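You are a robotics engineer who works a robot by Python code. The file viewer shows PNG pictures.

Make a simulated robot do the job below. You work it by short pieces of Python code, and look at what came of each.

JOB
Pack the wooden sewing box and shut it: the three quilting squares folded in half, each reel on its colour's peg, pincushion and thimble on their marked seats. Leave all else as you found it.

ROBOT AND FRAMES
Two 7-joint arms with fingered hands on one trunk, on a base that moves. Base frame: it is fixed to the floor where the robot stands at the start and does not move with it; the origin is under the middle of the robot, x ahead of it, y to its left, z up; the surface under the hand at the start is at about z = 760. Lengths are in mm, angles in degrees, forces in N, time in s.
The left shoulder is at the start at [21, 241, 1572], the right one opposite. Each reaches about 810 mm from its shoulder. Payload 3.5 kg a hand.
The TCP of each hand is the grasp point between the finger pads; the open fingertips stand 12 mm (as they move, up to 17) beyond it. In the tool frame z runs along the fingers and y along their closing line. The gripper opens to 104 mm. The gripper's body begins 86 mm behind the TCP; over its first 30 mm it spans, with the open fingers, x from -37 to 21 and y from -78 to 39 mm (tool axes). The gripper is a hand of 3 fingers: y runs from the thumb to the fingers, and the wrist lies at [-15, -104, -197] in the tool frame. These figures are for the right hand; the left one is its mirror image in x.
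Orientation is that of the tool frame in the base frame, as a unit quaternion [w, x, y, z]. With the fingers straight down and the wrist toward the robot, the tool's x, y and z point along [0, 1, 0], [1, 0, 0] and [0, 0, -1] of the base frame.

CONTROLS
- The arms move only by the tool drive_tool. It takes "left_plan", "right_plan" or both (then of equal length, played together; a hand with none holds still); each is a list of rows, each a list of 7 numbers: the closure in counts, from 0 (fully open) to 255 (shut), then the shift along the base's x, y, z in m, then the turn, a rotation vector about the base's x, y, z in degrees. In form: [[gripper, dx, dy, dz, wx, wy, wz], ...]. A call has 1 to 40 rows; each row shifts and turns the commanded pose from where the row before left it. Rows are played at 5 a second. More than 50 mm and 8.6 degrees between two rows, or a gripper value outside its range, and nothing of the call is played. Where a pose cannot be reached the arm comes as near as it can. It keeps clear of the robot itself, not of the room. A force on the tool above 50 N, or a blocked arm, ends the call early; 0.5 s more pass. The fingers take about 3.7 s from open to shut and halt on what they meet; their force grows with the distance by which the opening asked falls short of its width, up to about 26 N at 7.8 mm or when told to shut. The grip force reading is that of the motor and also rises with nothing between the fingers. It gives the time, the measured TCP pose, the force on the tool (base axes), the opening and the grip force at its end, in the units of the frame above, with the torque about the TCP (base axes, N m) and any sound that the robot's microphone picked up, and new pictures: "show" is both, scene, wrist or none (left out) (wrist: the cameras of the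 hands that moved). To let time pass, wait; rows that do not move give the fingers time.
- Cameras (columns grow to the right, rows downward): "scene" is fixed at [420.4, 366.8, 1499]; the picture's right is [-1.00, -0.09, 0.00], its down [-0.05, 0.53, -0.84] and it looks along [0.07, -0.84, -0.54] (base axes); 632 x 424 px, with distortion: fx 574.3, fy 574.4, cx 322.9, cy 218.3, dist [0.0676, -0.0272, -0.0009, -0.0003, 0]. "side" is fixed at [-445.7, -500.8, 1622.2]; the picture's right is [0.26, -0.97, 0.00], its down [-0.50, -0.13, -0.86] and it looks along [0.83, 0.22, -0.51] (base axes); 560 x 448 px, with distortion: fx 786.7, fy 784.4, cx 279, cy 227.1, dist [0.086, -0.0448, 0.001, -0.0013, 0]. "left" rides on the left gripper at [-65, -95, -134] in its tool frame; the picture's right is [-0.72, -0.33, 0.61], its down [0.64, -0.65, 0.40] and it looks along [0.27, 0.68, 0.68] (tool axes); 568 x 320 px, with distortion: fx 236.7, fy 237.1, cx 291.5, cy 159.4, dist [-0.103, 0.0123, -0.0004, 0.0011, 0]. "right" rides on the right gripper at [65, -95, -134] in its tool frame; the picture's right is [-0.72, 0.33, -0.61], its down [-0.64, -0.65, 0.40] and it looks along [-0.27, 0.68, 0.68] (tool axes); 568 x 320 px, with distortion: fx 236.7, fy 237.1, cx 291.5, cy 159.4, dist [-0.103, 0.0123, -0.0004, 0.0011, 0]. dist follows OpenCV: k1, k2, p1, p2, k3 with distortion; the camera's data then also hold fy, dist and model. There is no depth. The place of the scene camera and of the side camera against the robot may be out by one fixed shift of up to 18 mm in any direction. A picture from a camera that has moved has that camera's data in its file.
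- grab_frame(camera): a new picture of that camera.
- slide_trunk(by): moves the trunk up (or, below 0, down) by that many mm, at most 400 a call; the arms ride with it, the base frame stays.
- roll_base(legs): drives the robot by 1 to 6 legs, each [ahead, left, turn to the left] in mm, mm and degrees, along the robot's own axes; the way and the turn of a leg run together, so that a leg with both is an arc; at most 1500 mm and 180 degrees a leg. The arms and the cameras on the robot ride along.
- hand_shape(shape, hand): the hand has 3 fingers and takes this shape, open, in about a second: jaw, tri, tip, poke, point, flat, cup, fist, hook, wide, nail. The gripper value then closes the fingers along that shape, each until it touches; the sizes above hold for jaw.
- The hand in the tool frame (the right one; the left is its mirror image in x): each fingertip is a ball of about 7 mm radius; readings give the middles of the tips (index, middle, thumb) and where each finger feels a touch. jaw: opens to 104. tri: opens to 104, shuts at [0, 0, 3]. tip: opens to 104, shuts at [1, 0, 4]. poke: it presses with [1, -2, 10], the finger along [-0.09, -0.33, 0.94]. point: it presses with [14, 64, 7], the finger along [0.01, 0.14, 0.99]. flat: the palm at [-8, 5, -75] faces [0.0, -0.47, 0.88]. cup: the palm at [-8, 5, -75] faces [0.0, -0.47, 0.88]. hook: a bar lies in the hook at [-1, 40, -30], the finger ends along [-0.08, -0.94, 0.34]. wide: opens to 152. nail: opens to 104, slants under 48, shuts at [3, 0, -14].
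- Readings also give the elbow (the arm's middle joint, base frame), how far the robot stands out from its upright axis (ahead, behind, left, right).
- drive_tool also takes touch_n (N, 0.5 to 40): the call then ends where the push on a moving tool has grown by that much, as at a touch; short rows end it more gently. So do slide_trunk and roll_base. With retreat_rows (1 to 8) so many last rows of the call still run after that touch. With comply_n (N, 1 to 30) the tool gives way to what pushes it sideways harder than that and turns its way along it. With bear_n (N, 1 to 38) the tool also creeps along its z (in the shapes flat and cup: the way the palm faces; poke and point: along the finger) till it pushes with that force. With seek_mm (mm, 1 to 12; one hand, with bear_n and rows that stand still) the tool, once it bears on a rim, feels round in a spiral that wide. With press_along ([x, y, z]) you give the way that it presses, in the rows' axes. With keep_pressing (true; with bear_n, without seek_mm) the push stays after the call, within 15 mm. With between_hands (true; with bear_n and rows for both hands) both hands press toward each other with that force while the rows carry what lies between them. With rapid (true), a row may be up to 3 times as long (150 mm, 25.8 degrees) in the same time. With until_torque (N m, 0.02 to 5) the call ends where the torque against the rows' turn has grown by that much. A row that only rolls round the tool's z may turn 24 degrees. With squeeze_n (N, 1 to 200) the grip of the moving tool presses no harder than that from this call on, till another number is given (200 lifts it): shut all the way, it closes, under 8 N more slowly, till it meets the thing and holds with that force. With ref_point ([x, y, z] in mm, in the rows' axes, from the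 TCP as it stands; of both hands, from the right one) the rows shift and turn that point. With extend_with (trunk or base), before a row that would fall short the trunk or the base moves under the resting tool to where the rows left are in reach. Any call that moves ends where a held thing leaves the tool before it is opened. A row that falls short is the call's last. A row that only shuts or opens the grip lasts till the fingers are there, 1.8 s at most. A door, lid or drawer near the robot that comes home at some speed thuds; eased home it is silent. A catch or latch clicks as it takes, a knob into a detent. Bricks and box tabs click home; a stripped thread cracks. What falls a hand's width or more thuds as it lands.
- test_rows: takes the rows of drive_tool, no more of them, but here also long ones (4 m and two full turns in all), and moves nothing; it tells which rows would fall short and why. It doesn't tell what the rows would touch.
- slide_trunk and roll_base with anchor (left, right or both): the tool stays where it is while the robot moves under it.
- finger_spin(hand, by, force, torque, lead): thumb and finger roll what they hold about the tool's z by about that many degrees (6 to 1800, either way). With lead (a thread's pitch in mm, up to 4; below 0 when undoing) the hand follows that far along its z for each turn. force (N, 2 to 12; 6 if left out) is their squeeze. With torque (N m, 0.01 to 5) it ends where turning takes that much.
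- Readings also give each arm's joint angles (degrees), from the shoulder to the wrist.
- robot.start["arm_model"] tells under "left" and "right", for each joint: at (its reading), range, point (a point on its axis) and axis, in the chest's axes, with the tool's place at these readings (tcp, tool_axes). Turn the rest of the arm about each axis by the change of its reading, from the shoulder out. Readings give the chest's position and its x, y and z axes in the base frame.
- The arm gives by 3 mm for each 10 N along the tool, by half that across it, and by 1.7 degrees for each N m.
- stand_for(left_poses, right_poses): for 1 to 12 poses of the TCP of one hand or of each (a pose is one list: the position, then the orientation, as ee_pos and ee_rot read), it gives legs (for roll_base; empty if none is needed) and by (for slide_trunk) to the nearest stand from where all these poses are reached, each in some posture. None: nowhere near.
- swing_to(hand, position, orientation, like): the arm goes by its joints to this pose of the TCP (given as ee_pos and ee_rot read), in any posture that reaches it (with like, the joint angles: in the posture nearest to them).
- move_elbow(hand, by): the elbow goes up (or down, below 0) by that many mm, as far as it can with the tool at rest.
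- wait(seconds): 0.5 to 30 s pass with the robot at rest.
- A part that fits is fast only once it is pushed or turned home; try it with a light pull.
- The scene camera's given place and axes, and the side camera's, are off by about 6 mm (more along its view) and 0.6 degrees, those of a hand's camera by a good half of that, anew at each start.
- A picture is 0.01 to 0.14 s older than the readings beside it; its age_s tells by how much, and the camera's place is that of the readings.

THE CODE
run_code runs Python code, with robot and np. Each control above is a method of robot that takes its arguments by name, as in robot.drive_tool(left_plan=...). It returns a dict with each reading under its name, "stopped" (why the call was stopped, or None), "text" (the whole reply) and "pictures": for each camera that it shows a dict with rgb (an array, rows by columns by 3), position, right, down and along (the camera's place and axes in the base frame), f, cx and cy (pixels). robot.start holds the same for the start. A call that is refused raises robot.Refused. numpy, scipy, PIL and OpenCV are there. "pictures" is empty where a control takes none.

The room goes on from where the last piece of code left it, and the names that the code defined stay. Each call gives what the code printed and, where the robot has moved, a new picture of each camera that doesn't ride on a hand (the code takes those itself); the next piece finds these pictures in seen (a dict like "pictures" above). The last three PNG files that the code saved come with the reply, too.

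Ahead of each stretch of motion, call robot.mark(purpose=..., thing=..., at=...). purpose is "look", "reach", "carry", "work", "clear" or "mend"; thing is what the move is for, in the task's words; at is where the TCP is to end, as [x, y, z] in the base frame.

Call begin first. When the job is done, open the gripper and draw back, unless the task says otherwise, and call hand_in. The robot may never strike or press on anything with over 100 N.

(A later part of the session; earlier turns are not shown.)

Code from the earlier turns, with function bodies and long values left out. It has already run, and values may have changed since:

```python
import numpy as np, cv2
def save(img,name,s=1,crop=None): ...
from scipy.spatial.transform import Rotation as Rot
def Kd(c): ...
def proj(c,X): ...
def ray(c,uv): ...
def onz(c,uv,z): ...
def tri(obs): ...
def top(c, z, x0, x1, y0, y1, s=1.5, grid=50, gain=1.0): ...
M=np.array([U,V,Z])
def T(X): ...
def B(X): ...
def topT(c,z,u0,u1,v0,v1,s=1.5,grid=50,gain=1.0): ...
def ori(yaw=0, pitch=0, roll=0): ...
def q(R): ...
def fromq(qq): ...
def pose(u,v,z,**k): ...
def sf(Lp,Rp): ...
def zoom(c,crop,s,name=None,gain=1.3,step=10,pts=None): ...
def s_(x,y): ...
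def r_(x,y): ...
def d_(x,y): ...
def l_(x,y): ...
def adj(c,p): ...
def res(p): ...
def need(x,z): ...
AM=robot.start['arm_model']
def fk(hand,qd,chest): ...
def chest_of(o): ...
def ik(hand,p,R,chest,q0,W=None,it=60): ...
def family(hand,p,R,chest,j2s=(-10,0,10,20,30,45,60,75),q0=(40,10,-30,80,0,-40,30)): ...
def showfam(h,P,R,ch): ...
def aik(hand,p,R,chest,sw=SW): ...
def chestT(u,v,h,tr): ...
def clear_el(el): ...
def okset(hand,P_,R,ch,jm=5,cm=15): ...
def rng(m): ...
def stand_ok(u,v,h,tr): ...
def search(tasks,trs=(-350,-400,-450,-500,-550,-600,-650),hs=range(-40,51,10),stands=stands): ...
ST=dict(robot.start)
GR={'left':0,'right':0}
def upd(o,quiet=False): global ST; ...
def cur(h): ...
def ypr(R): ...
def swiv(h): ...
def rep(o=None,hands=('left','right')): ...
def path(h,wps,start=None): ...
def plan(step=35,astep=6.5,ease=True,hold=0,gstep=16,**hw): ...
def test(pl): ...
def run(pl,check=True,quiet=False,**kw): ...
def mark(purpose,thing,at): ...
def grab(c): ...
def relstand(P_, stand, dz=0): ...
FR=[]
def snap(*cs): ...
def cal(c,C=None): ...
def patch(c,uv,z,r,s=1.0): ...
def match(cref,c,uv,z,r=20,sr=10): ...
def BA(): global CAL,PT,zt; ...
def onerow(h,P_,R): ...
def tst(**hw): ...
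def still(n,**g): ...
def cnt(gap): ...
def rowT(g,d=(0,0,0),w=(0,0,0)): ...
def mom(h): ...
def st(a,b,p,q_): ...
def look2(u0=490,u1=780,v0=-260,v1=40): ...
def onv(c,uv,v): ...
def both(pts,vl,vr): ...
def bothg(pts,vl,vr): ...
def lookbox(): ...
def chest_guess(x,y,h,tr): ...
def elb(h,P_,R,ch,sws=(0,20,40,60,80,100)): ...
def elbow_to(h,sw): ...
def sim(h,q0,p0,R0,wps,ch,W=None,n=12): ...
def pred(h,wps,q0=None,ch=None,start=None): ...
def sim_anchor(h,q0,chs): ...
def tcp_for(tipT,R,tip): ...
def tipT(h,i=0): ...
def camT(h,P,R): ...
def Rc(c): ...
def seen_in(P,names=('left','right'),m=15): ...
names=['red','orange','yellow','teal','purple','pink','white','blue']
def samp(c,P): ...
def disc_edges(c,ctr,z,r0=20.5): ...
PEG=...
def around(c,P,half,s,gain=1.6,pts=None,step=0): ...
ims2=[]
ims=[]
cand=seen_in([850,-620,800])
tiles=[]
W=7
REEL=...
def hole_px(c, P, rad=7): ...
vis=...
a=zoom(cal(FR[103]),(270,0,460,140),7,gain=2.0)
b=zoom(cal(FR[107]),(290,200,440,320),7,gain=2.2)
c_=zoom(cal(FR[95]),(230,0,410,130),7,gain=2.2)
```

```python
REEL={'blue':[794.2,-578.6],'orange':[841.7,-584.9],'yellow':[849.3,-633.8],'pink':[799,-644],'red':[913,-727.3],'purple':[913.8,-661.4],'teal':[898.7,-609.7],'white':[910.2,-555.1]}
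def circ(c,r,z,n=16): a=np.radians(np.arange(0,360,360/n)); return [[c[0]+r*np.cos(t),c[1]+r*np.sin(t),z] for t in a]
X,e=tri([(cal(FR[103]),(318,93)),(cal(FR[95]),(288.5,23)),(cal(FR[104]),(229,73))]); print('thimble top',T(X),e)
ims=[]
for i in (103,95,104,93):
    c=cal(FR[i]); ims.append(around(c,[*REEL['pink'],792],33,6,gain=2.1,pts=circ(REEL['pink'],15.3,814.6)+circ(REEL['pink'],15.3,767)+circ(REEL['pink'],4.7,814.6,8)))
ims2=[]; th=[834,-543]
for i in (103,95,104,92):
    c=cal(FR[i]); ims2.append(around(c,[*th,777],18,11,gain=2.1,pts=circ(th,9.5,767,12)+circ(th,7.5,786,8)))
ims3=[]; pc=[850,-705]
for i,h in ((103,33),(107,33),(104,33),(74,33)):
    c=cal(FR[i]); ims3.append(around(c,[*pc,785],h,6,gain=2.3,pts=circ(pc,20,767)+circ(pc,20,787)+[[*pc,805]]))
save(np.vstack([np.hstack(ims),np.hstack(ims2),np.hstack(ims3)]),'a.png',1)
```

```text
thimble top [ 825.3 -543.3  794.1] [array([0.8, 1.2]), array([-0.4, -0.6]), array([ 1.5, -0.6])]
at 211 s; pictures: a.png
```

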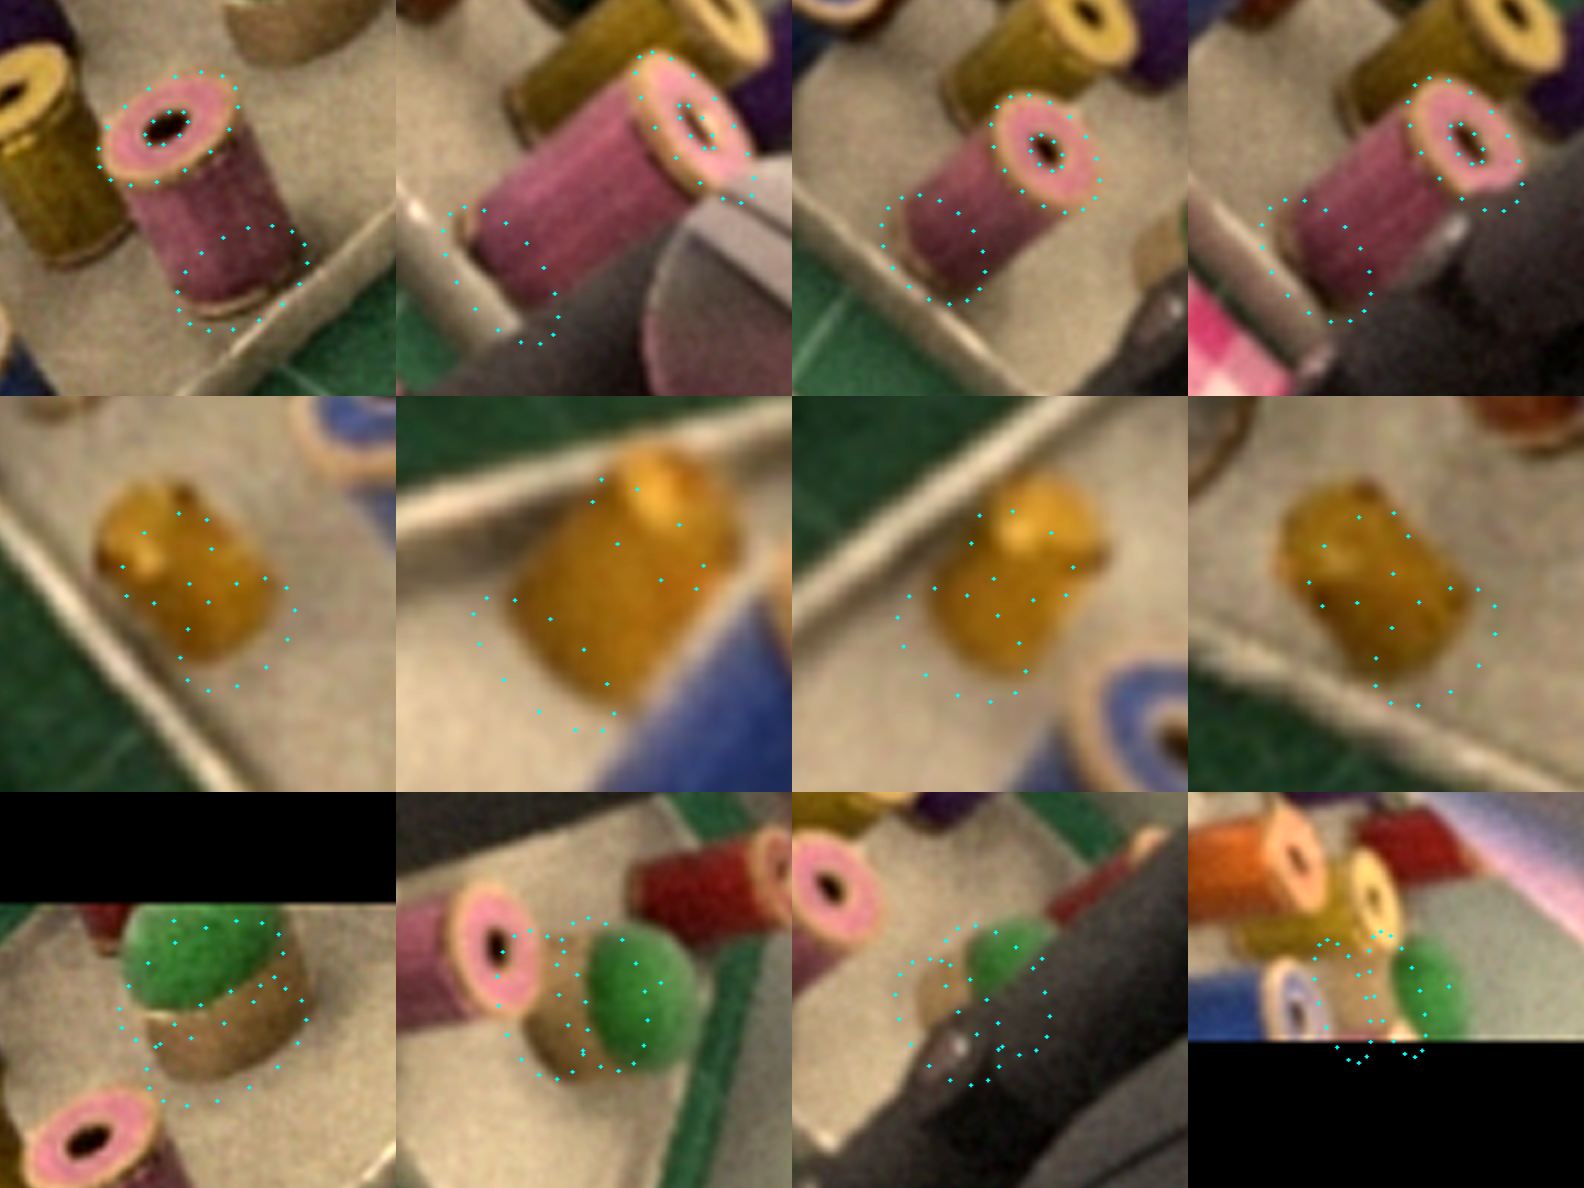

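```python
import itertools
PINC=np.array([851,-711.]); THIM=np.array([833,-543.])
def digits(ctr,yaw,gap):
    # horizontal circles (centre, radius) of the left hand's digits below the reel tops; reel centre sits at tool x=+1.5
    a=np.radians(yaw); f=np.array([np.cos(a),np.sin(a)]); l=np.array([-np.sin(a),np.cos(a)])
    o=np.array(ctr)-1.5*l; h=gap/2+7; out=[]
    for x,s in ((-6,1),(11,1),(0,-1)):
        out.append((o+x*l+s*h*f,7.3)); out.append((o+x*l+s*(h+4)*f,7.8))
    return out
def clr(ctr,yaw,gap,others):
    return min([np.linalg.norm(c-o)-r-ro for c,r in digits(ctr,yaw,gap) for o,ro in others]+[25])
YT=np.arange(-70,11,5); 
def best_tray(n,left_):
    oth=[(np.array(REEL[m]),15) for m in left_ if m!=n]+[(PINC,15)]
    ys=[y for y in YT if not (n=='red' and not -60<=y<=-20)]
    sc_=[(min(clr(REEL[n],y,40,oth),10)-abs(y+35)*.02,clr(REEL[n],y,40,oth),y) for y in ys]; return max(sc_)[1:]
def best_peg(n,done):
    oth=[(PEG[m],15) for m in done]
    ys=[y for y in np.arange(-55,11,5) if not (n=='teal' and y<-20)]
    sc_=[(min(clr(PEG[n],y,36,oth),10)-abs(y+25)*.02,clr(PEG[n],y,36,oth),y) for y in ys]; return max(sc_)[1:]
from functools import lru_cache
@lru_cache(None)
def stepc(n,done): 
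    a=best_tray(n,[m for m in names if m not in done]); b=best_peg(n,done); return a,b
@lru_cache(None)
def solve(done):
    if len(done)==8: return (99,0,())
    best=None
    for n in names:
        if n in done: continue
        a,b=stepc(n,done); m,s,r=solve(done|frozenset([n]))
        cand_=(min(m,a[0],b[0]+1),s+min(a[0],9)+min(b[0],9),((n,a,b),)+r)
        if best is None or cand_[0]*6+cand_[1]>best[0]*6+best[1]: best=cand_
    return best
m,s,r=solve(frozenset()); print(m,s)
for n,a,b in r: print(n,'tray clr %.1f yaw %d'%a,' peg clr %.1f yaw %d'%b)
```

```text
9.553204992355209 143.5532049923552
red tray clr 12.9 yaw -35  peg clr 25.0 yaw -25
teal tray clr 10.7 yaw -10  peg clr 25.0 yaw -20
purple tray clr 17.0 yaw -35  peg clr 10.3 yaw -55
pink tray clr 10.6 yaw -45  peg clr 22.5 yaw -25
blue tray clr 11.0 yaw -70  peg clr 10.3 yaw -55
orange tray clr 11.0 yaw -25  peg clr 10.9 yaw -40
white tray clr 25.0 yaw -35  peg clr 13.5 yaw -25
yellow tray clr 25.0 yaw -35  peg clr 8.6 yaw -35
at 211 s; pictures: none, as the robot has not moved
```

```python
for order in (['red','teal','orange','yellow','purple','pink','white','blue'],['red','teal','orange','yellow','blue','white','pink','purple'],['teal','red','orange','yellow','purple','pink','white','blue']):
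    done=frozenset(); print(order)
    for n in order:
        oth=[(np.array(REEL[m]),15) for m in names if m!=n and m not in done]+[(PINC,15)]; op=[(PEG[m],15) for m in done]
        print('  %-7s'%n,'tray',[int(clr(REEL[n],y,40,oth)) for y in range(-70,11,10)],' peg',[int(clr(PEG[n],y,36,op)) for y in range(-70,11,10)]); done=done|{n}
    break
keyp=[([*REEL['red'],808],-35),([*REEL['red'],870],-35),([*REEL['teal'],808],-10),([*REEL['purple'],870],-35),([*REEL['blue'],808],-45),([*REEL['blue'],870],-45),([*PEG['red'],808],-25),([*PEG['red'],870],-25),([*PEG['teal'],808],-15),([*PEG['purple'],808],-45),([808,-348,790],-70),([808,-440,786],-70),([851,-711,786],-50)]
res_=[]
for tr in (-420,-460,-500,-540,-580):
  for h in (-30,-35,-40,-45,-50,-55):
    for u in range(110,261,15):
      for v in range(-520,-380,15):
        if np.hypot(u-320,v+237)<266: continue
        ch=chestT(u,v,h,tr); sr=T(ch[0]+ch[1]@np.array([20,-241,0])); wc=sr[1]-65+805
        if wc<40: continue
        w=T(B(keyp[0][0])+ori(yaw=-35).apply([15,-104,-197])); sl=T(ch[0]+ch[1]@np.array([20,241,0])); D=np.linalg.norm(w-sl)
        if D>548: continue
        res_.append((tr,h,u,v,round(wc),round(D)))
print(len(res_))
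for tr in (-420,-460,-500,-540,-580):
    rr=[x for x in res_ if x[0]==tr]
    rr.sort(key=lambda x:(-x[1],x[2])); print(tr,len(rr),rr[:6])
```

```text
['red', 'teal', 'orange', 'yellow', 'purple', 'pink', 'white', 'blue']
  red     tray [16, 20, 18, 14, 11, 10, 10, 12, 16]  peg [25, 25, 25, 25, 25, 25, 25, 25, 25]
  teal    tray [0, 0, 0, 3, 7, 8, 10, 6, 2]  peg [25, 25, 25, 25, 25, 25, 25, 25, 25]
  orange  tray [-5, -4, -1, 3, -1, -4, -5, -4, -1]  peg [0, 5, 9, 15, 20, 24, 25, 23, 18]
  yellow  tray [22, 18, 15, 14, 10, 5, 1, -1, -2]  peg [-4, -2, 1, 6, 11, 15, 20, 23, 18]
  purple  tray [25, 25, 25, 25, 25, 25, 25, 25, 25]  peg [17, 12, 7, 3, 0, -1, 0, 1, 0]
  pink    tray [14, 18, 22, 25, 25, 25, 25, 25, 25]  peg [0, 5, 7, 3, 0, -1, 0, 1, 0]
  white   tray [25, 25, 25, 25, 25, 25, 25, 25, 25]  peg [0, 5, 7, 3, 0, -1, 0, 1, 0]
  blue    tray [25, 25, 25, 25, 25, 25, 25, 25, 25]  peg [0, 5, 7, 3, 0, -1, 0, 1, 0]
86
-420 24 [(-420, -50, 155, -475, 49, 537), (-420, -50, 155, -460, 64, 545), (-420, -50, 170, -475, 49, 525), (-420, -50, 170, -460, 64, 533), (-420, -50, 185, -475, 49, 513), (-420, -50, 200, -475, 49, 501)]
-460 22 [(-460, -45, 155, -460, 44, 540), (-460, -45, 170, -460, 44, 528), (-460, -50, 125, -460, 53, 547), (-460, -50, 140, -460, 53, 535), (-460, -50, 140, -445, 68, 542), (-460, -50, 155, -460, 53, 522)]
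-500 20 [(-500, -45, 140, -445, 49, 541), (-500, -50, 110, -460, 42, 541), (-500, -50, 125, -460, 42, 528), (-500, -50, 125, -445, 57, 535), (-500, -50, 125, -430, 72, 543), (-500, -50, 140, -460, 42, 515)]
-540 13 [(-540, -45, 125, -430, 51, 541), (-540, -50, 110, -445, 43, 528), (-540, -50, 110, -430, 58, 536), (-540, -50, 110, -415, 73, 544), (-540, -50, 125, -445, 43, 515), (-540, -50, 125, -430, 58, 523)]
-580 7 [(-580, -45, 110, -415, 53, 544), (-580, -50, 110, -430, 45, 519), (-580, -50, 110, -415, 60, 527), (-580, -50, 125, -430, 45, 506), (-580, -55, 110, -430, 53, 504), (-580, -55, 110, -415, 68, 511)]
at 211 s; pictures: none, as the robot has not moved
```

```python
STAND=(168,-462,-50,-440)
chF=chestT(*STAND); ch1=chestT(106.6,-405.7,14.7,-440)
print('chest now model',T(chestT(106.6,-405.7,14.7,-624)[0]).round(),'after',T(ch1[0]).round(),'final',T(chF[0]).round())
for h,sg in (('left',1),('right',-1)): print(h,'shoulder',T(chF[0]+chF[1]@np.array([20,241*sg,0])).round())
for P,yaw,pit in (([500,-650,860],15,25),([520,-640,870],15,35),([480,-640,850],20,15)):
    R=ori(yaw=yaw,pitch=pit); o_=aik('right',B(P),R,chF,np.radians(np.arange(-30,31,10.)))
    print(P,yaw,pit,'wrist',T(o_[2]).round())
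    for s,Q,e,m in zip(range(-30,31,10),o_[0],o_[1],o_[3]): print('   ',s,Q.round(),T(e).round(),round(m),'chest-frame elbow',((e-chF[0])@chF[1]).round())
print(AM['right']['range'])
print(robot.start['right_joint angles'])
```

```text
chest now model [ 251. -363.  948.] after [ 175. -383. 1132.] final [ 218. -514. 1132.]
left shoulder [ 415. -374. 1128.]
right shoulder [  46. -684. 1128.]
[500, -650, 860] 15 25 wrist [ 332. -711.  995.]
    -30 [-11. -39. -28. 126.   8. -83. -61.] [ 159. -508.  909.] -16 chest-frame elbow [   3.  -41. -228.]
    -20 [ -5. -31. -30. 126.  11. -82. -52.] [ 144. -537.  882.] -8 chest-frame elbow [  21.  -72. -252.]
    -10 [ -0. -24. -33. 126.  14. -80. -43.] [ 130. -571.  860.] -1 chest-frame elbow [  42. -104. -270.]
    0 [  5. -17. -36. 126.  16. -77. -34.] [ 119. -609.  844.] 6 chest-frame elbow [  67. -137. -281.]
    10 [ 10. -10. -40. 126.  18. -75. -25.] [ 111. -650.  834.] 13 chest-frame elbow [  94. -169. -285.]
    20 [ 16.  -4. -45. 126.  19. -72. -15.] [ 105. -692.  832.] 18 chest-frame elbow [ 123. -201. -282.]
    30 [ 22.   2. -50. 126.  20. -69.  -6.] [ 103. -734.  835.] 18 chest-frame elbow [ 152. -229. -272.]
[520, -640, 870] 15 35 wrist [ 332. -706.  972.]
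    -30 [-12. -37. -27. 123.  20. -75. -65.] [ 148. -507.  904.] -14 chest-frame elbow [  -4.  -49. -234.]
    -20 [ -7. -29. -30. 123.  21. -72. -56.] [ 131. -535.  878.] -6 chest-frame elbow [  12.  -80. -257.]
    -10 [ -2. -22. -33. 123.  23. -68. -47.] [ 117. -569.  857.] 1 chest-frame elbow [  32. -113. -274.]
    0 [  3. -15. -37. 123.  23. -65. -38.] [ 105. -606.  842.] 8 chest-frame elbow [  56. -146. -285.]
    10 [  8.  -8. -41. 123.  23. -61. -28.] [  97. -646.  832.] 15 chest-frame elbow [  83. -178. -290.]
    20 [ 14.  -2. -45. 123.  22. -58. -18.] [  92. -688.  829.] 21 chest-frame elbow [ 112. -208. -287.]
    30 [ 20.   3. -51. 123.  21. -54.  -8.] [  90. -729.  832.] 21 chest-frame elbow [ 141. -236. -278.]
[480, -640, 850] 20 15 wrist [ 342. -706. 1014.]
    -30 [ -9. -41. -30. 125.  -2. -93. -62.] [ 172. -507.  917.] -18 chest-frame elbow [   9.  -31. -219.]
    -20 [ -4. -34. -32. 125.   3. -93. -53.] [ 159. -536.  889.] -11 chest-frame elbow [  28.  -60. -243.]
    -10 [  2. -27. -35. 125.   7. -92. -43.] [ 147. -570.  866.] -4 chest-frame elbow [  51.  -90. -261.]
    0 [  7. -20. -38. 125.  12. -91. -34.] [ 138. -608.  850.] 3 chest-frame elbow [  77. -122. -273.]
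    10 [ 13. -13. -41. 125.  16. -89. -25.] [ 131. -649.  840.] 10 chest-frame elbow [ 105. -153. -278.]
    20 [ 19.  -7. -45. 125.  19. -86. -17.] [ 126. -691.  836.] 16 chest-frame elbow [ 134. -184. -275.]
    30 [ 25.  -1. -50. 125.  22. -83.  -8.] [ 124. -733.  840.] 19 chest-frame elbow [ 164. -212. -265.]
[[-66.0, 170.0], [-23.0, 147.0], [-147.0, 147.0], [2.0, 144.0], [-164.0, 164.0], [-115.0, 115.0], [-172.0, 172.0]]
[-0.2, 67.9, -35.1, 98.7, 30.2, -30.3, 44.7]
at 211 s; pictures: none, as the robot has not moved
```

```python
mark('clear','quilting squares',[800,-171,1025])
o=upd(robot.slide_trunk(by=184))
sc,L,Rr=snap('scene','left','right')
save(zoom(sc,(70,190,330,390),4,gain=1.2),'a.png',1)
Ppark=[540,-612,875]; Rpark=ori(yaw=17,pitch=35)
o_=aik('right',B(Ppark),Rpark,chF,np.radians([15.,20,25]))
for Q,e in zip(o_[0],o_[1]): print(Q.round(),T(e).round(),((e-chF[0])@chF[1]).round())
qP=o_[0][1]; chN=chest_of(ST); q0=np.array(ST['right_joint angles'])
for t in np.linspace(0,1,9):
    tcp,Rt,pts,ax=fk('right',q0+(qP-q0)*t,chN); print(round(t,2),'tcp',T(tcp).round(),'wrist',T(pts[5]).round(),'elbow',T(pts[3]).round())
```

```text
t 213.8 stopped: None
  left [ 777.8 -183.9 1136.2] ypr [-39.8   3.9   8.2] F [0.9 0.8 0.8] gap 95.9 gf 0.1 elbow [ 419. -118. 1223.] sw 67 q [116  -4 -55  18  79 -76 -35]
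  right [ 745.  -313.3 1040.6] ypr [ 22.1 -16.4  -0.4] F [0.4 0.1 0.2] gap 95.9 gf 0.0 elbow [ 548.9 -532.7 1131. ] sw 60 q [  98    4  -48   54   48 -103   29]
  base [ 106.7 -405.7] 14.7 chest [ 175.9 -384.5 1132. ] pitch 11.2 trunk [-226.0, 529.0] out [740.0, 240.0, 300.0, 320.0]
[ 12.  -9. -47. 119.  20. -59. -23.] [ 115. -658.  834.] [ 103. -172. -283.]
[ 16.  -6. -49. 119.  20. -58. -18.] [ 114. -678.  833.] [ 118. -185. -281.]
[ 19.  -4. -51. 119.  19. -56. -13.] [ 114. -699.  834.] [ 133. -198. -278.]
0.0 tcp [ 745. -314. 1040.] wrist [ 709. -343. 1259.] elbow [ 549. -533. 1130.]
0.12 tcp [ 725. -279.  972.] wrist [ 688. -317. 1190.] elbow [ 543. -527. 1076.]
0.25 tcp [ 690. -245.  913.] wrist [ 655. -298. 1128.] elbow [ 527. -525. 1024.]
0.38 tcp [ 644. -212.  867.] wrist [ 614. -288. 1075.] elbow [ 503. -524.  975.]
0.5 tcp [ 591. -184.  836.] wrist [ 568. -285. 1034.] elbow [ 470. -526.  931.]
0.62 tcp [ 534. -160.  822.] wrist [ 520. -288. 1004.] elbow [ 430. -530.  894.]
0.75 tcp [ 481. -143.  825.] wrist [ 473. -298.  986.] elbow [ 385. -535.  865.]
0.88 tcp [ 436. -134.  845.] wrist [ 428. -313.  978.] elbow [ 335. -541.  844.]
1.0 tcp [ 403. -134.  876.] wrist [ 389. -333.  977.] elbow [ 282. -548.  833.]
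at 214 s; pictures: scene, side, a.png
```

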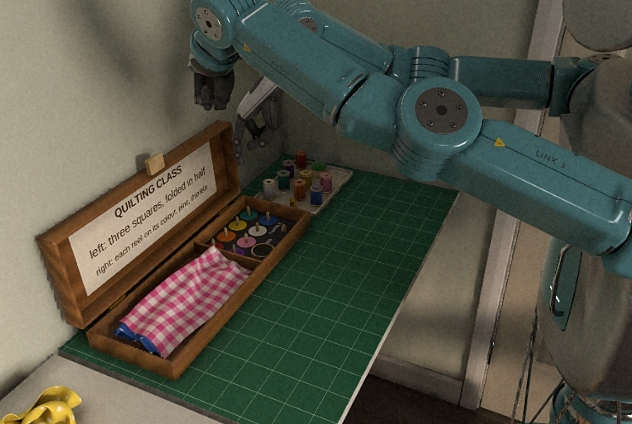

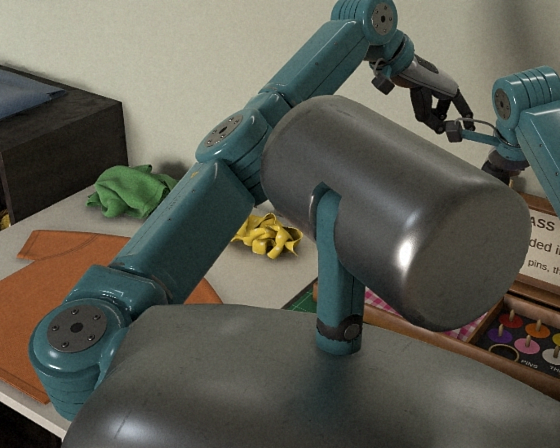

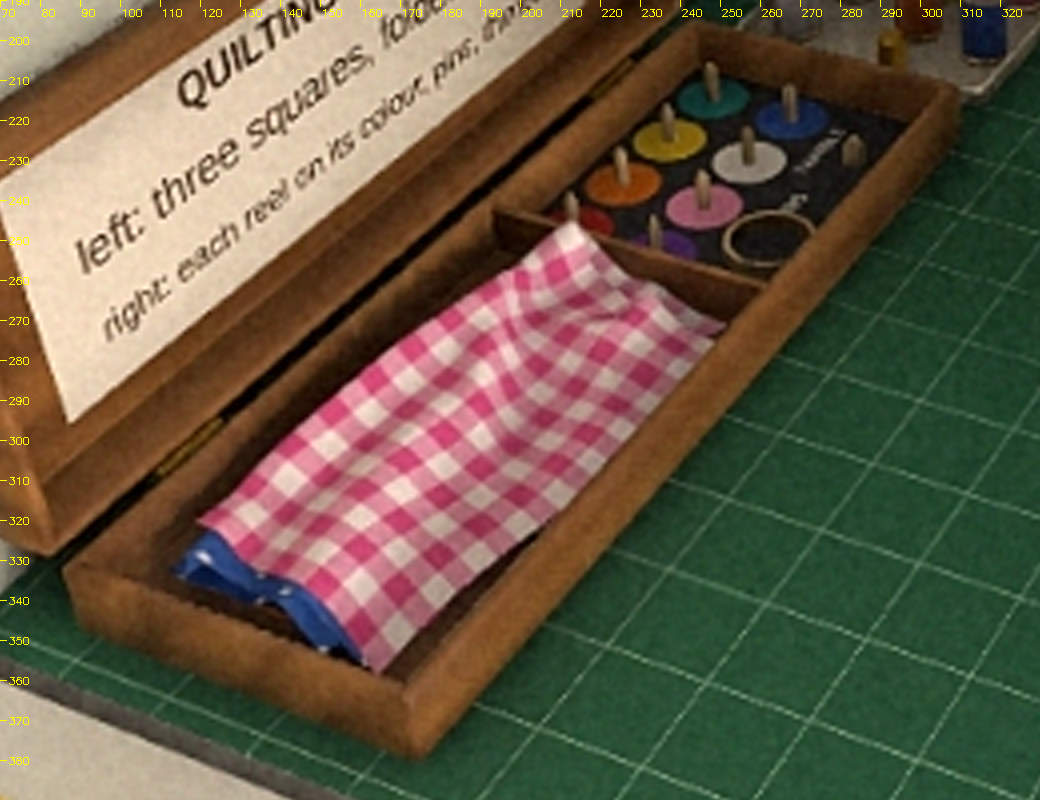

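```python
Ppark=[535,-612,895]; Rpark=ori(yaw=17,pitch=35)
o_=aik('right',B(Ppark),Rpark,chF,np.radians([22.])); qP=o_[0][0]; print(qP.round(),T(o_[1][0]).round(),T(o_[2]).round())
tcp,Rt,pts,ax=fk('right',qP,chN); print(T(tcp).round())
print([T(fk('right',q0+(qP-q0)*t,chN)[0]).round().tolist() for t in (.5,.62,.75)])
robot.mark(purpose='clear',thing='right arm, away from the wall',at=[float(round(a,1)) for a in tcp])
o=upd(robot.swing_to(hand='right',position=[float(a) for a in tcp],orientation=q(Rot.from_matrix(Rt)),like=[float(a) for a in qP]))
```

```text
[ 18.  -6. -50. 122.  19. -61. -14.] [ 121. -687.  835.] [ 349. -684.  997.]
[ 400. -139.  896.]
[[590.0, -185.0, 847.0], [536.0, -162.0, 836.0], [480.0, -145.0, 841.0]]
t 216.3 stopped: None
  left [ 777.4 -184.5 1137.4] ypr [-39.8   3.9   8.3] F [0.7 1.  0.7] gap 95.9 gf 0.1 elbow [ 419.3 -118.9 1224. ] sw 68 q [117  -4 -55  18  79 -76 -36]
  right [ 399.9 -138.9  895.8] ypr [82.  34.9 -0.2] F [ 0.7 -0.1 -0.9] gap 95.9 gf 0.1 elbow [ 487.2 -590.7  932. ] sw 77 q [ 60  13 -84 122   8 -49  46]
  base [ 106.6 -405.7] 14.7 chest [ 175.9 -384.8 1131.4] pitch 11.2 trunk [-226.0, 529.0] out [740.0, 240.0, 300.0, 340.0]
at 216 s; pictures: scene, side
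```

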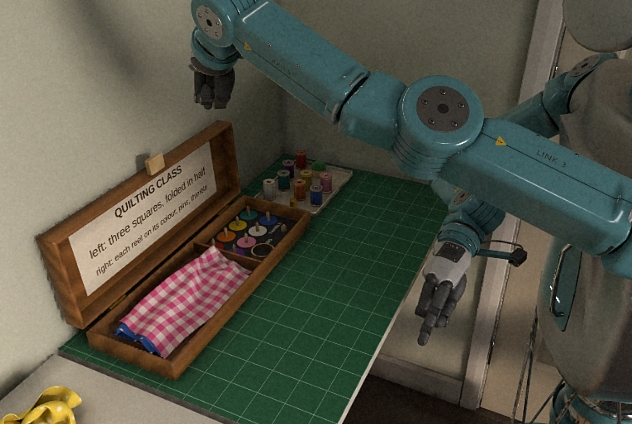

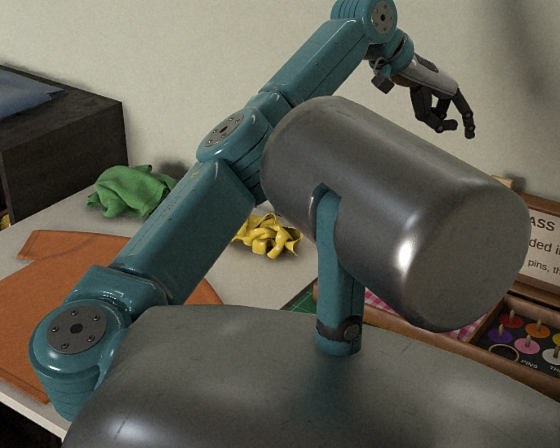

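```python
print(o['text'][-400:])
robot.mark(purpose='clear',thing='right arm, away from the wall',at=[float(round(a,1)) for a in tcp])
o=upd(robot.move_elbow(hand='right',by=-97))
print(o['text'][-300:])
def ride(P,st_):
    chN=chest_of(ST); c2=chestT(*st_); c1=chestT(*T([*ST['robot x, y, heading'][:2],0])[:2],ST['robot x, y, heading'][2]+20.3,st_[3])
    return T(c2[0]+c2[1]@(c1[1].T@(np.array(P)-c1[0])))
print('elbow after turn',ride(ST['right_elbow'],STAND).round())
```

```text
, -7.2, -56.7], [18.4, 29.9, -27.5]]
right_joint angles: [60.1, 12.7, -83.5, 122.4, 7.5, -49.0, 45.8]
right_elbow: [252.0, -723.0, 932.0]
trunk travel left (down, up): [-226.0, 529.0]
robot x, y, heading: [-40.8, -417.5, -5.6]
stands out: [740.0, 240.0, 300.0, 340.0]
chest position: [31.5, -421.9, 1131.4]
chest axes: [[0.9765, -0.0924, -0.1949], [0.0942, 0.9956, -0.0001], [0.194, -0.0183, 0.9808]]
t 217.7 stopped: None
  left [ 777.2 -184.4 1137.5] ypr [-39.8   3.9   8.3] F [0.7 0.9 0.5] gap 95.9 gf 0.0 elbow [ 419.3 -118.9 1224. ] sw 66 q [117  -4 -55  18  79 -76 -36]
  right [ 399.9 -138.7  896. ] ypr [82.1 34.9 -0. ] F [ 0.7 -0.7 -0.3] gap 95.9 gf 0.2 elbow [ 331.2 -560.9  839. ] sw 32 q [ 24  -1 -54 122  18 -59  -4]
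  base [ 106.6 -405.7] 14.7 chest [ 175.4 -384.6 1131.9] pitch 11.2 trunk [-226.0, 529.0] out [740.0, 240.0, 300.0, 300.0]
]
right_elbow: [116.0, -641.0, 839.0]
trunk travel left (down, up): [-226.0, 529.0]
robot x, y, heading: [-40.8, -417.5, -5.6]
stands out: [740.0, 240.0, 300.0, 300.0]
chest position: [31.1, -421.6, 1131.9]
chest axes: [[0.9766, -0.0925, -0.1942], [0.0942, 0.9955, -0.0002], [0.1933, -0.0181, 0.981]]
elbow after turn [ 124. -731.  839.]
at 218 s; pictures: scene, side
```

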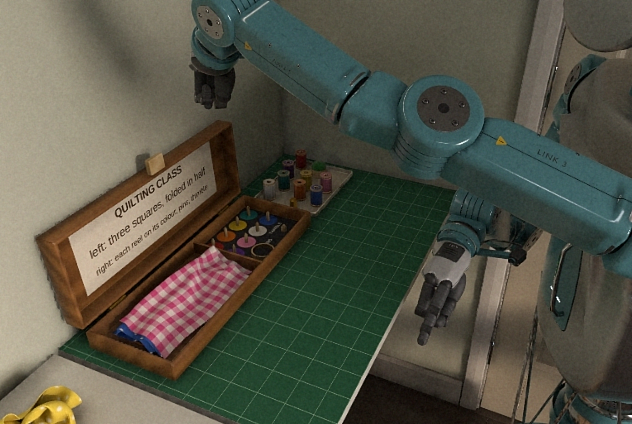

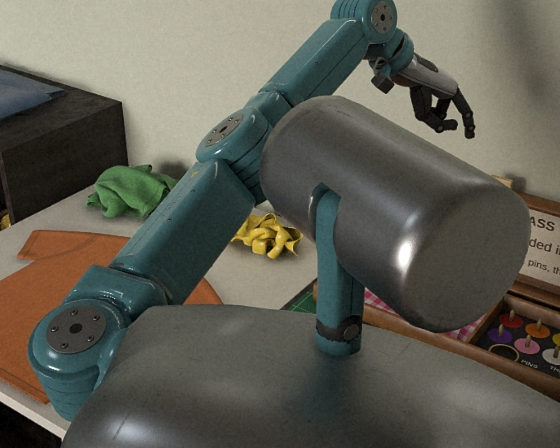

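```python
for S in [(150,-441,-50,-440),(150,-441,-54,-440),(150,-441,-58,-440)]:
    ch=chestT(*S); sl=T(ch[0]+ch[1]@np.array([20,241,0])); sr=T(ch[0]+ch[1]@np.array([20,-241,0]))
    wr_=fk('right',ST['right_joint angles'],chest_of(ST))[2][5]
    print(S,'leg',round(np.hypot(S[0]-320,S[1]+237)),'L sh',sl.round(),'R sh',sr.round(),'R elbow',ride(ST['right_elbow'],S).round(),'R wrist',ride(wr_,S).round(),'R tcp',ride(ST['right_ee_pos'],S).round())
    print('   D',[round(float(np.linalg.norm(T(B(P)+ori(yaw=y).apply([15,-104,-197]))-sl))) for P,y in keyp])
S=(150,-441,-52,-440); ch=chestT(*S)
for P,y in keyp: elb('left',np.round(P),ori(yaw=y),ch,sws=(20,45,70,95))
```

```text
(150, -441, -50, -440) leg 266 L sh [ 397. -353. 1128.] R sh [  28. -663. 1128.] R elbow [ 106. -710.  839.] R wrist [ 332. -666.  998.] R tcp [ 517. -592.  896.]
   D [547, 537, 476, 503, 383, 368, 454, 442, 443, 436, 428, 416, 502]
(150, -441, -54, -440) leg 266 L sh [ 403. -370. 1128.] R sh [  13. -654. 1128.] R elbow [  87. -707.  839.] R wrist [ 316. -678.  998.] R tcp [ 505. -617.  896.]
   D [534, 523, 464, 491, 372, 357, 453, 440, 436, 435, 428, 412, 489]
(150, -441, -58, -440) leg 266 L sh [ 407. -388. 1128.] R sh [  -2. -644. 1128.] R elbow [  69. -702.  839.] R wrist [ 299. -689.  998.] R tcp [ 492. -642.  896.]
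   D [521, 510, 452, 479, 363, 347, 454, 441, 430, 437, 430, 410, 476]
left [ 913. -727.  808.] 20:[ 639 -459  970] m35 45:[ 665 -433 1001] m35 70:[ 684 -423 1043] m35 95:[ 692 -430 1089] m35
left [ 913. -727.  870.] 20:[ 651 -459  990] m39 45:[ 676 -429 1025] m40 70:[ 693 -414 1073] m40 95:[ 697 -419 1126] m40
left [ 899. -610.  808.] 20:[ 620 -379  921] m31 45:[ 657 -338  970] m36 70:[ 686 -323 1038] m45 95:[ 701 -336 1109] m38
left [ 914. -661.  870.] 20:[ 653 -402  968] m35 45:[ 680 -363 1014] m44 70:[ 698 -346 1075] m54 95:[ 702 -355 1140] m32
left [ 794. -579.  808.] 20:[ 571 -298  887] m31 45:[ 617 -244  952] m33 70:[ 656 -227 1038] m33 95:[ 681 -248 1129] m18
left [ 794. -579.  870.] 20:[ 600 -304  909] m22 45:[ 637 -246  980] m29 70:[ 663 -223 1072] m29 95:[ 674 -240 1169] m-8
left [ 913. -321.  808.] 20:[ 563 -190  939] m44 45:[ 571 -145 1004] m41 70:[ 590 -131 1079] m12 95:[ 615 -150 1152] m-46
left [ 913. -321.  870.] 20:[ 578 -181  963] m36 45:[ 578 -136 1033] m34 70:[ 586 -124 1114] m-6 95:[ 603 -146 1191] m-60
left [ 914. -464.  808.] 20:[ 599 -269  920] m36 45:[ 624 -221  982] m46 70:[ 650 -205 1060] m50 95:[ 670 -225 1138] m-5
left [ 861. -321.  808.] 20:[ 535 -172  934] m39 45:[ 541 -125 1003] m32 70:[ 561 -109 1083] m4 95:[ 590 -128 1159] m-40
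left [ 808 -348  790] 20:[ 523 -175  924] m32 45:[ 533 -126  993] m33 70:[ 557 -109 1073] m7 95:[ 591 -128 1150] m-35
left [ 808 -440  786] 20:[ 547 -212  910] m35 45:[ 569 -160  978] m43 70:[ 599 -144 1060] m25 95:[ 630 -166 1140] m-49
left [ 851 -711  786] 20:[ 616 -415  923] m44 45:[ 654 -380  965] m53 70:[ 684 -368 1024] m55 95:[ 699 -380 1087] m43
at 218 s; pictures: none, as the robot has not moved
```

```python
STAND=(150,-441,-54,-440)
def leg_to(u,v,h):
    x,y,h0=ST['robot x, y, heading']; b=T([x,y,0])[:2]; h0+=20.3; th=np.radians(h-h0); hm=np.radians(h0)+th/2
    d=np.array([u,v])-b; k=np.sinc(th/2/np.pi)
    return [float((d[0]*np.cos(hm)+d[1]*np.sin(hm))/k),float((-d[0]*np.sin(hm)+d[1]*np.cos(hm))/k),float(h-h0)]
lg=leg_to(122,-420,-14); print(lg, ride(ST['left_ee_pos'],(122,-420,-14,-440)).round())
mark('reach','red reel',ride(ST['left_ee_pos'],(122,-420,-14,-440)))
o=upd(robot.roll_base(legs=[lg]))
lg=leg_to(*STAND[:3]); print(lg)
b=T([*ST['robot x, y, heading'][:2],0]); h0=ST['robot x, y, heading'][2]+20.3
qd,E=sim_anchor('left',ST['left_joint angles'],[chestT(b[0]+(150-b[0])*t,b[1]+(-441-b[1])*t,h0+(-54-h0)*t,-440) for t in np.linspace(0,1,12)])
print(qd.round(),E.round()[[0,4,8,11]])
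```

```text
[15.473623361080145, -14.54539587874883, -28.700000000000003] [ 816. -548. 1138.]
t 219.4 stopped: None
  left [ 814.5 -553.4 1136.9] ypr [-69.    3.7   8.4] F [ 0.8 -0.1  0.8] gap 95.9 gf 0.1 elbow [ 532.5 -321.2 1224. ] sw 69 q [117  -4 -55  18  79 -76 -36]
  right [ 507.7 -329.6  895.9] ypr [52.9 34.9 -0.1] F [ 0.3 -0.4 -1.2] gap 95.9 gf 0.1 elbow [ 241.5 -664.5  839. ] sw 32 q [ 25  -1 -55 122  18 -59  -4]
  base [ 124.2 -416.8] -14.5 chest [ 191.8 -435.1 1131.8] pitch 11.2 trunk [-226.0, 528.0] out [740.0, 240.0, 300.0, 300.0]
[35.64765400990809, -5.593212703587787, -39.5]
[ 97.  81. -45. 100.  87. -90.  -0.] [[ 541. -312. 1219.]
 [ 633. -258. 1167.]
 [ 673. -254. 1146.]
 [ 681. -253. 1144.]]
at 219 s; pictures: scene, side
```

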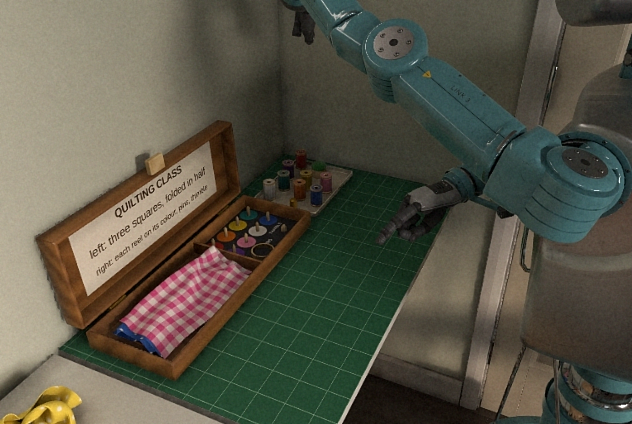

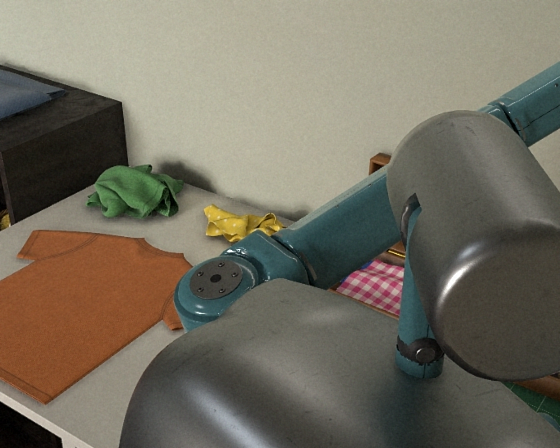

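```python
mark('reach','red reel',[800,-590,925])
o=upd(robot.hand_shape(shape='jaw',hand='left'),True); GR['left']=0
w=[([805,-590,925],ori(yaw=-45,pitch=6),cnt(44))]
qd=pred('left',w)
o=run(plan(left=w,step=40,gstep=22))
b=T([*ST['robot x, y, heading'][:2],0]); h0=ST['robot x, y, heading'][2]+20.3
qd,E=sim_anchor('left',ST['left_joint angles'],[chestT(b[0]+(150-b[0])*t,b[1]+(-441-b[1])*t,h0+(-54-h0)*t,-440) for t in np.linspace(0,1,12)])
print(qd.round(),E.round()[[0,4,8,11]])
lg=leg_to(149,-440,-54); print(lg)
o=upd(robot.roll_base(legs=[lg],anchor='left'))
L,Rr=snap('left','right')
save(np.vstack([L['rgb'],Rr['rgb']]),'c.png',2)
```

```text
left elbow end [ 560. -270. 1073.] min v -300.2 min z 1073.1 q end [ 89.   7. -67.  56.  57. -58.  16.] joint margin [ 58.  23.  80.  28.  87.  40. 145.] err 0.0
t 222.5 stopped: None
  left [ 804.4 -590.5  925. ] ypr [-44.9   6.1  -0. ] F [1.  0.9 0.8] gap 46.6 gf 7.8 elbow [ 560.6 -270.3 1071. ] sw 74 q [ 88   7 -66  56  56 -59  16]
  right [ 507.3 -329.   896.2] ypr [52.8 34.8 -0.1] F [ 0.5  0.1 -1. ] gap 95.9 gf 0.1 elbow [ 241.5 -664.5  839. ] sw 32 q [ 25  -1 -55 122  18 -59  -4]
  base [ 124.2 -416.8] -14.5 chest [ 191.3 -434.4 1131.7] pitch 11.2 trunk [-226.0, 528.0] out [770.0, 240.0, 330.0, 300.0]
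[ 65.  89. -57. 118.  57. -55.  49.] [[ 564. -267. 1070.]
 [ 625. -237. 1053.]
 [ 659. -223. 1070.]
 [ 665. -219. 1125.]]
[34.230358472402756, -5.324130738244105, -39.5]
t 228.3 stopped: None
  left [ 806.8 -581.   924.6] ypr [-44.2   5.9   0.1] F [ 0.8 -0.1  0.9] gap 45.0 gf 0.1 elbow [ 655.5 -212.8 1121. ] sw 75 q [ 64  89 -56 117  58 -55  47]
  right [ 503.5 -611.4  895.9] ypr [14.2 34.9 -0.2] F [ 0.4 -0.2 -0.5] gap 95.9 gf 0.1 elbow [  87.6 -706.5  838. ] sw 32 q [ 25  -1 -55 122  18 -59  -4]
  base [ 148.6 -445.1] -53.1 chest [ 190.9 -496.7 1131. ] pitch 11.3 trunk [-225.0, 529.0] out [570.0, 240.0, 600.0, 300.0]
at 228 s; pictures: scene, side, c.png
```

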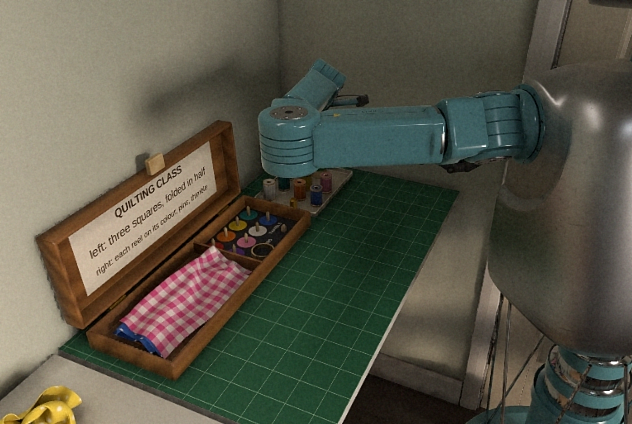

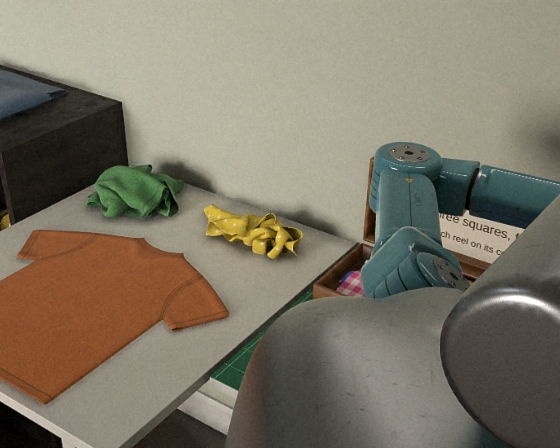

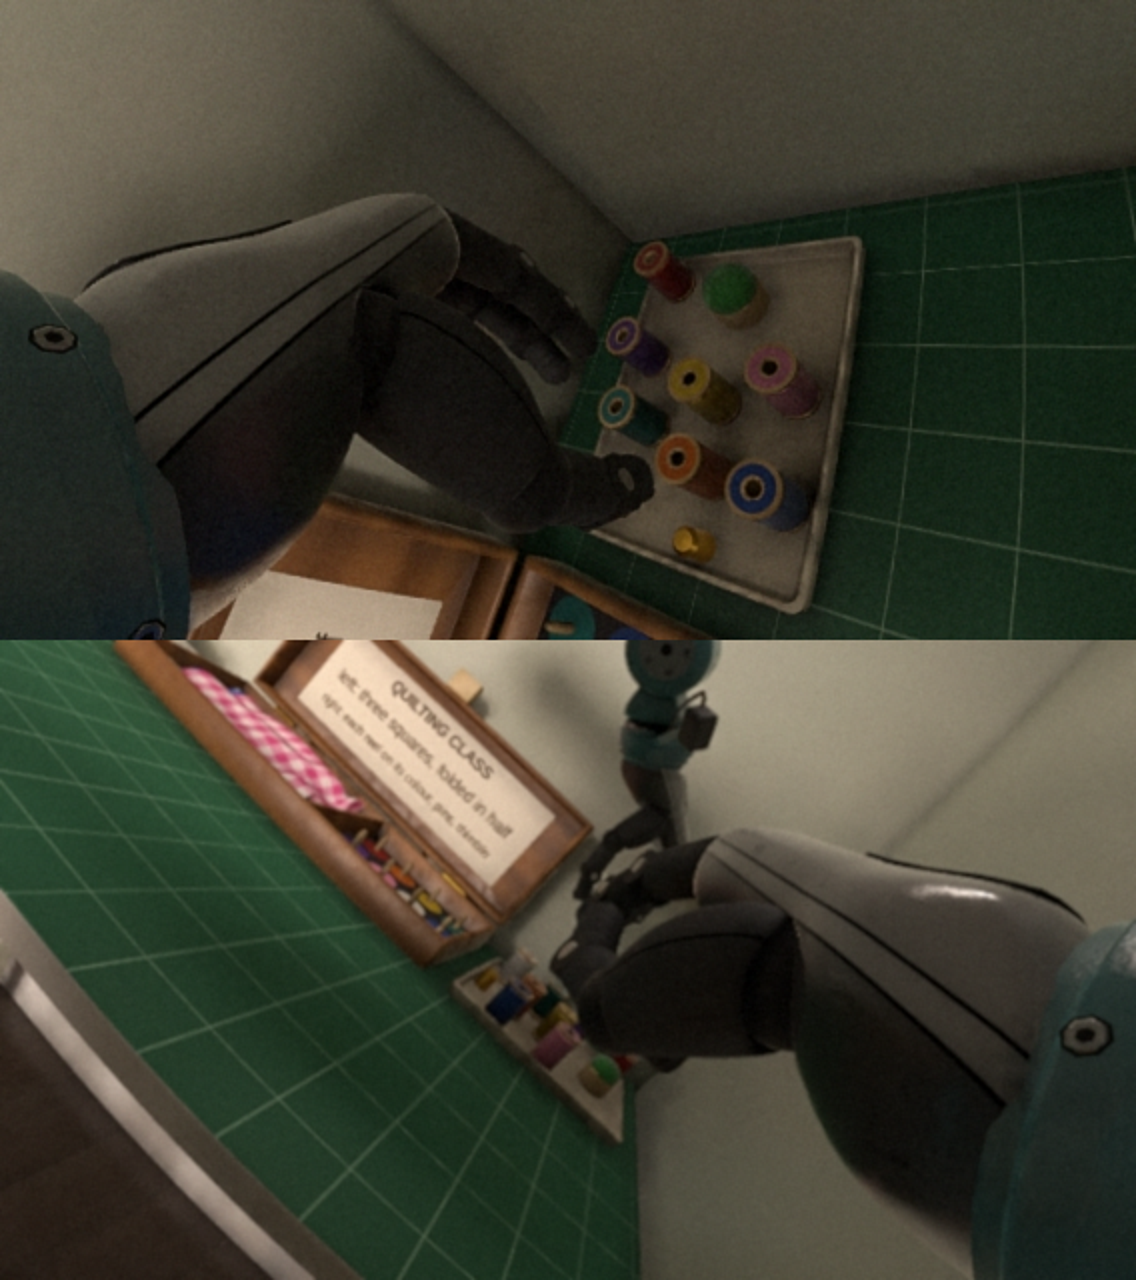

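```python
iTray=len(FR)-2
def ring_fit(c,ctr,z=814.6,r0=15):
    # fit the reel's top by its bright rim / dark bore: maximise ring contrast
    def score(x):
        a=np.radians(np.arange(0,360,10)); s=0
        def ring(r): return np.nanmean(samp(c,np.c_[x[0]+r*np.cos(a),x[1]+r*np.sin(a),np.full(len(a),z)]).sum(1))
        return ring(13.6)-ring(16.8)+0.6*(ring(7)-ring(2.5))
    from scipy.optimize import minimize
    best=max([(score(np.array(ctr)+[du,dv]),du,dv) for du in range(-5,6) for dv in range(-5,6)])
    r=minimize(lambda x:-score(x),np.array(ctr)+best[1:],method='Nelder-Mead',options=dict(xatol=.05,fatol=.05,initial_simplex=np.array(ctr)+best[1:]+np.array([[0,0],[.7,0],[0,.7]])))
    return r.x,-r.fun
for n in names:
    out=[]
    for i in (iTray,103,104,92):
        try:
            x,s=ring_fit(cal(FR[i]),REEL[n]); out.append('%d:(%+.1f,%+.1f) s%d'%(i,*(x-REEL[n]),s))
        except Exception as e: out.append('%d:-'%i)
    print('%-7s'%n,'  '.join(out))
im=topT(cal(L),814.6,770,950,-760,-520,4,gain=2.3); save(im,'a.png',1)
red=REEL['red']; pr=PEG['red']
w=[([*red,860],ori(yaw=-35)),([*red,807],ori(yaw=-35)),([*red,868],ori(yaw=-35)),([885,-520,880],ori(yaw=-30)),([*pr,860],ori(yaw=-25)),([*pr,808],ori(yaw=-25))]
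p0,R0_=cur('left'); oo=sim('left',ST['left_joint angles'],p0,R0_,[(B(a),b) for a,b in w],chest_of(ST))
for x in oo[5::6]: print(x[0].round(),x[1].round(),round(x[2],1))
```

```text
code127:6: RuntimeWarning: Mean of empty slice
  def ring(r): return np.nanmean(samp(c,np.c_[x[0]+r*np.cos(a),x[1]+r*np.sin(a),np.full(len(a),z)]).sum(1))
red     150:(-0.1,-1.9) s65  103:-  104:(-1.6,+4.3) s23  92:-
orange  150:(+0.9,-0.4) s142  103:(+0.0,-0.3) s158  104:(+0.6,-0.2) s118  92:(+1.0,-0.6) s138
yellow  150:(+0.2,-0.2) s132  103:(-0.5,-0.1) s180  104:(+0.8,+0.2) s162  92:(+1.0,-0.5) s151
teal    150:(+0.7,-0.3) s145  103:(+0.3,-0.1) s146  104:(+0.8,+0.6) s96  92:(+0.9,-0.4) s119
purple  150:(+1.3,-1.1) s112  103:(-0.1,-0.6) s85  104:(+1.3,-0.6) s71  92:(+0.9,-0.6) s73
pink    150:(+1.0,-0.4) s128  103:(+0.4,-0.2) s181  104:(+1.3,+0.5) s142  92:(+0.5,-1.0) s125
white   150:(-7.0,+6.3) s5  103:(-0.5,-0.3) s177  104:(-0.6,+0.5) s141  92:(+0.0,-0.4) s150
blue    150:(+0.2,-0.4) s123  103:(-0.3,+0.1) s141  104:(+0.2,-0.4) s126  92:(+0.4,-0.6) s153
[ 69.  67. -56.  94.  53. -63.  41.] [ 685. -307. 1066.] 0.0
[ 78.  45. -58.  60.  50. -61.  31.] [ 682. -421. 1049.] 0.0
[ 75.  44. -59.  58.  50. -58.  32.] [ 679. -424. 1039.] 0.0
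[ 73.  43. -59.  55.  49. -54.  31.] [ 675. -428. 1029.] 0.0
[ 76.  44. -59.  58.  50. -58.  32.] [ 680. -423. 1040.] 0.0
[ 78.  45. -58.  60.  51. -62.  31.] [ 683. -421. 1052.] 0.0
[ 69.  66. -56.  85.  55. -63.  40.] [ 685. -309. 1064.] 0.0
[ 60.  87. -56.  99.  62. -54.  44.] [ 658. -218. 1114.] 0.0
[ 55. 102. -63.  98.  73. -37.  38.] [ 625. -174. 1162.] 0.0
[ 54. 109. -75.  91.  95. -24.  16.] [ 602. -154. 1186.] 0.0
[ 53. 107. -77.  89.  93. -21.  18.] [ 609. -160. 1177.] 0.0
[ 52. 104. -80.  87.  91. -17.  20.] [ 617. -166. 1166.] 0.0
at 228 s; pictures: a.png
```

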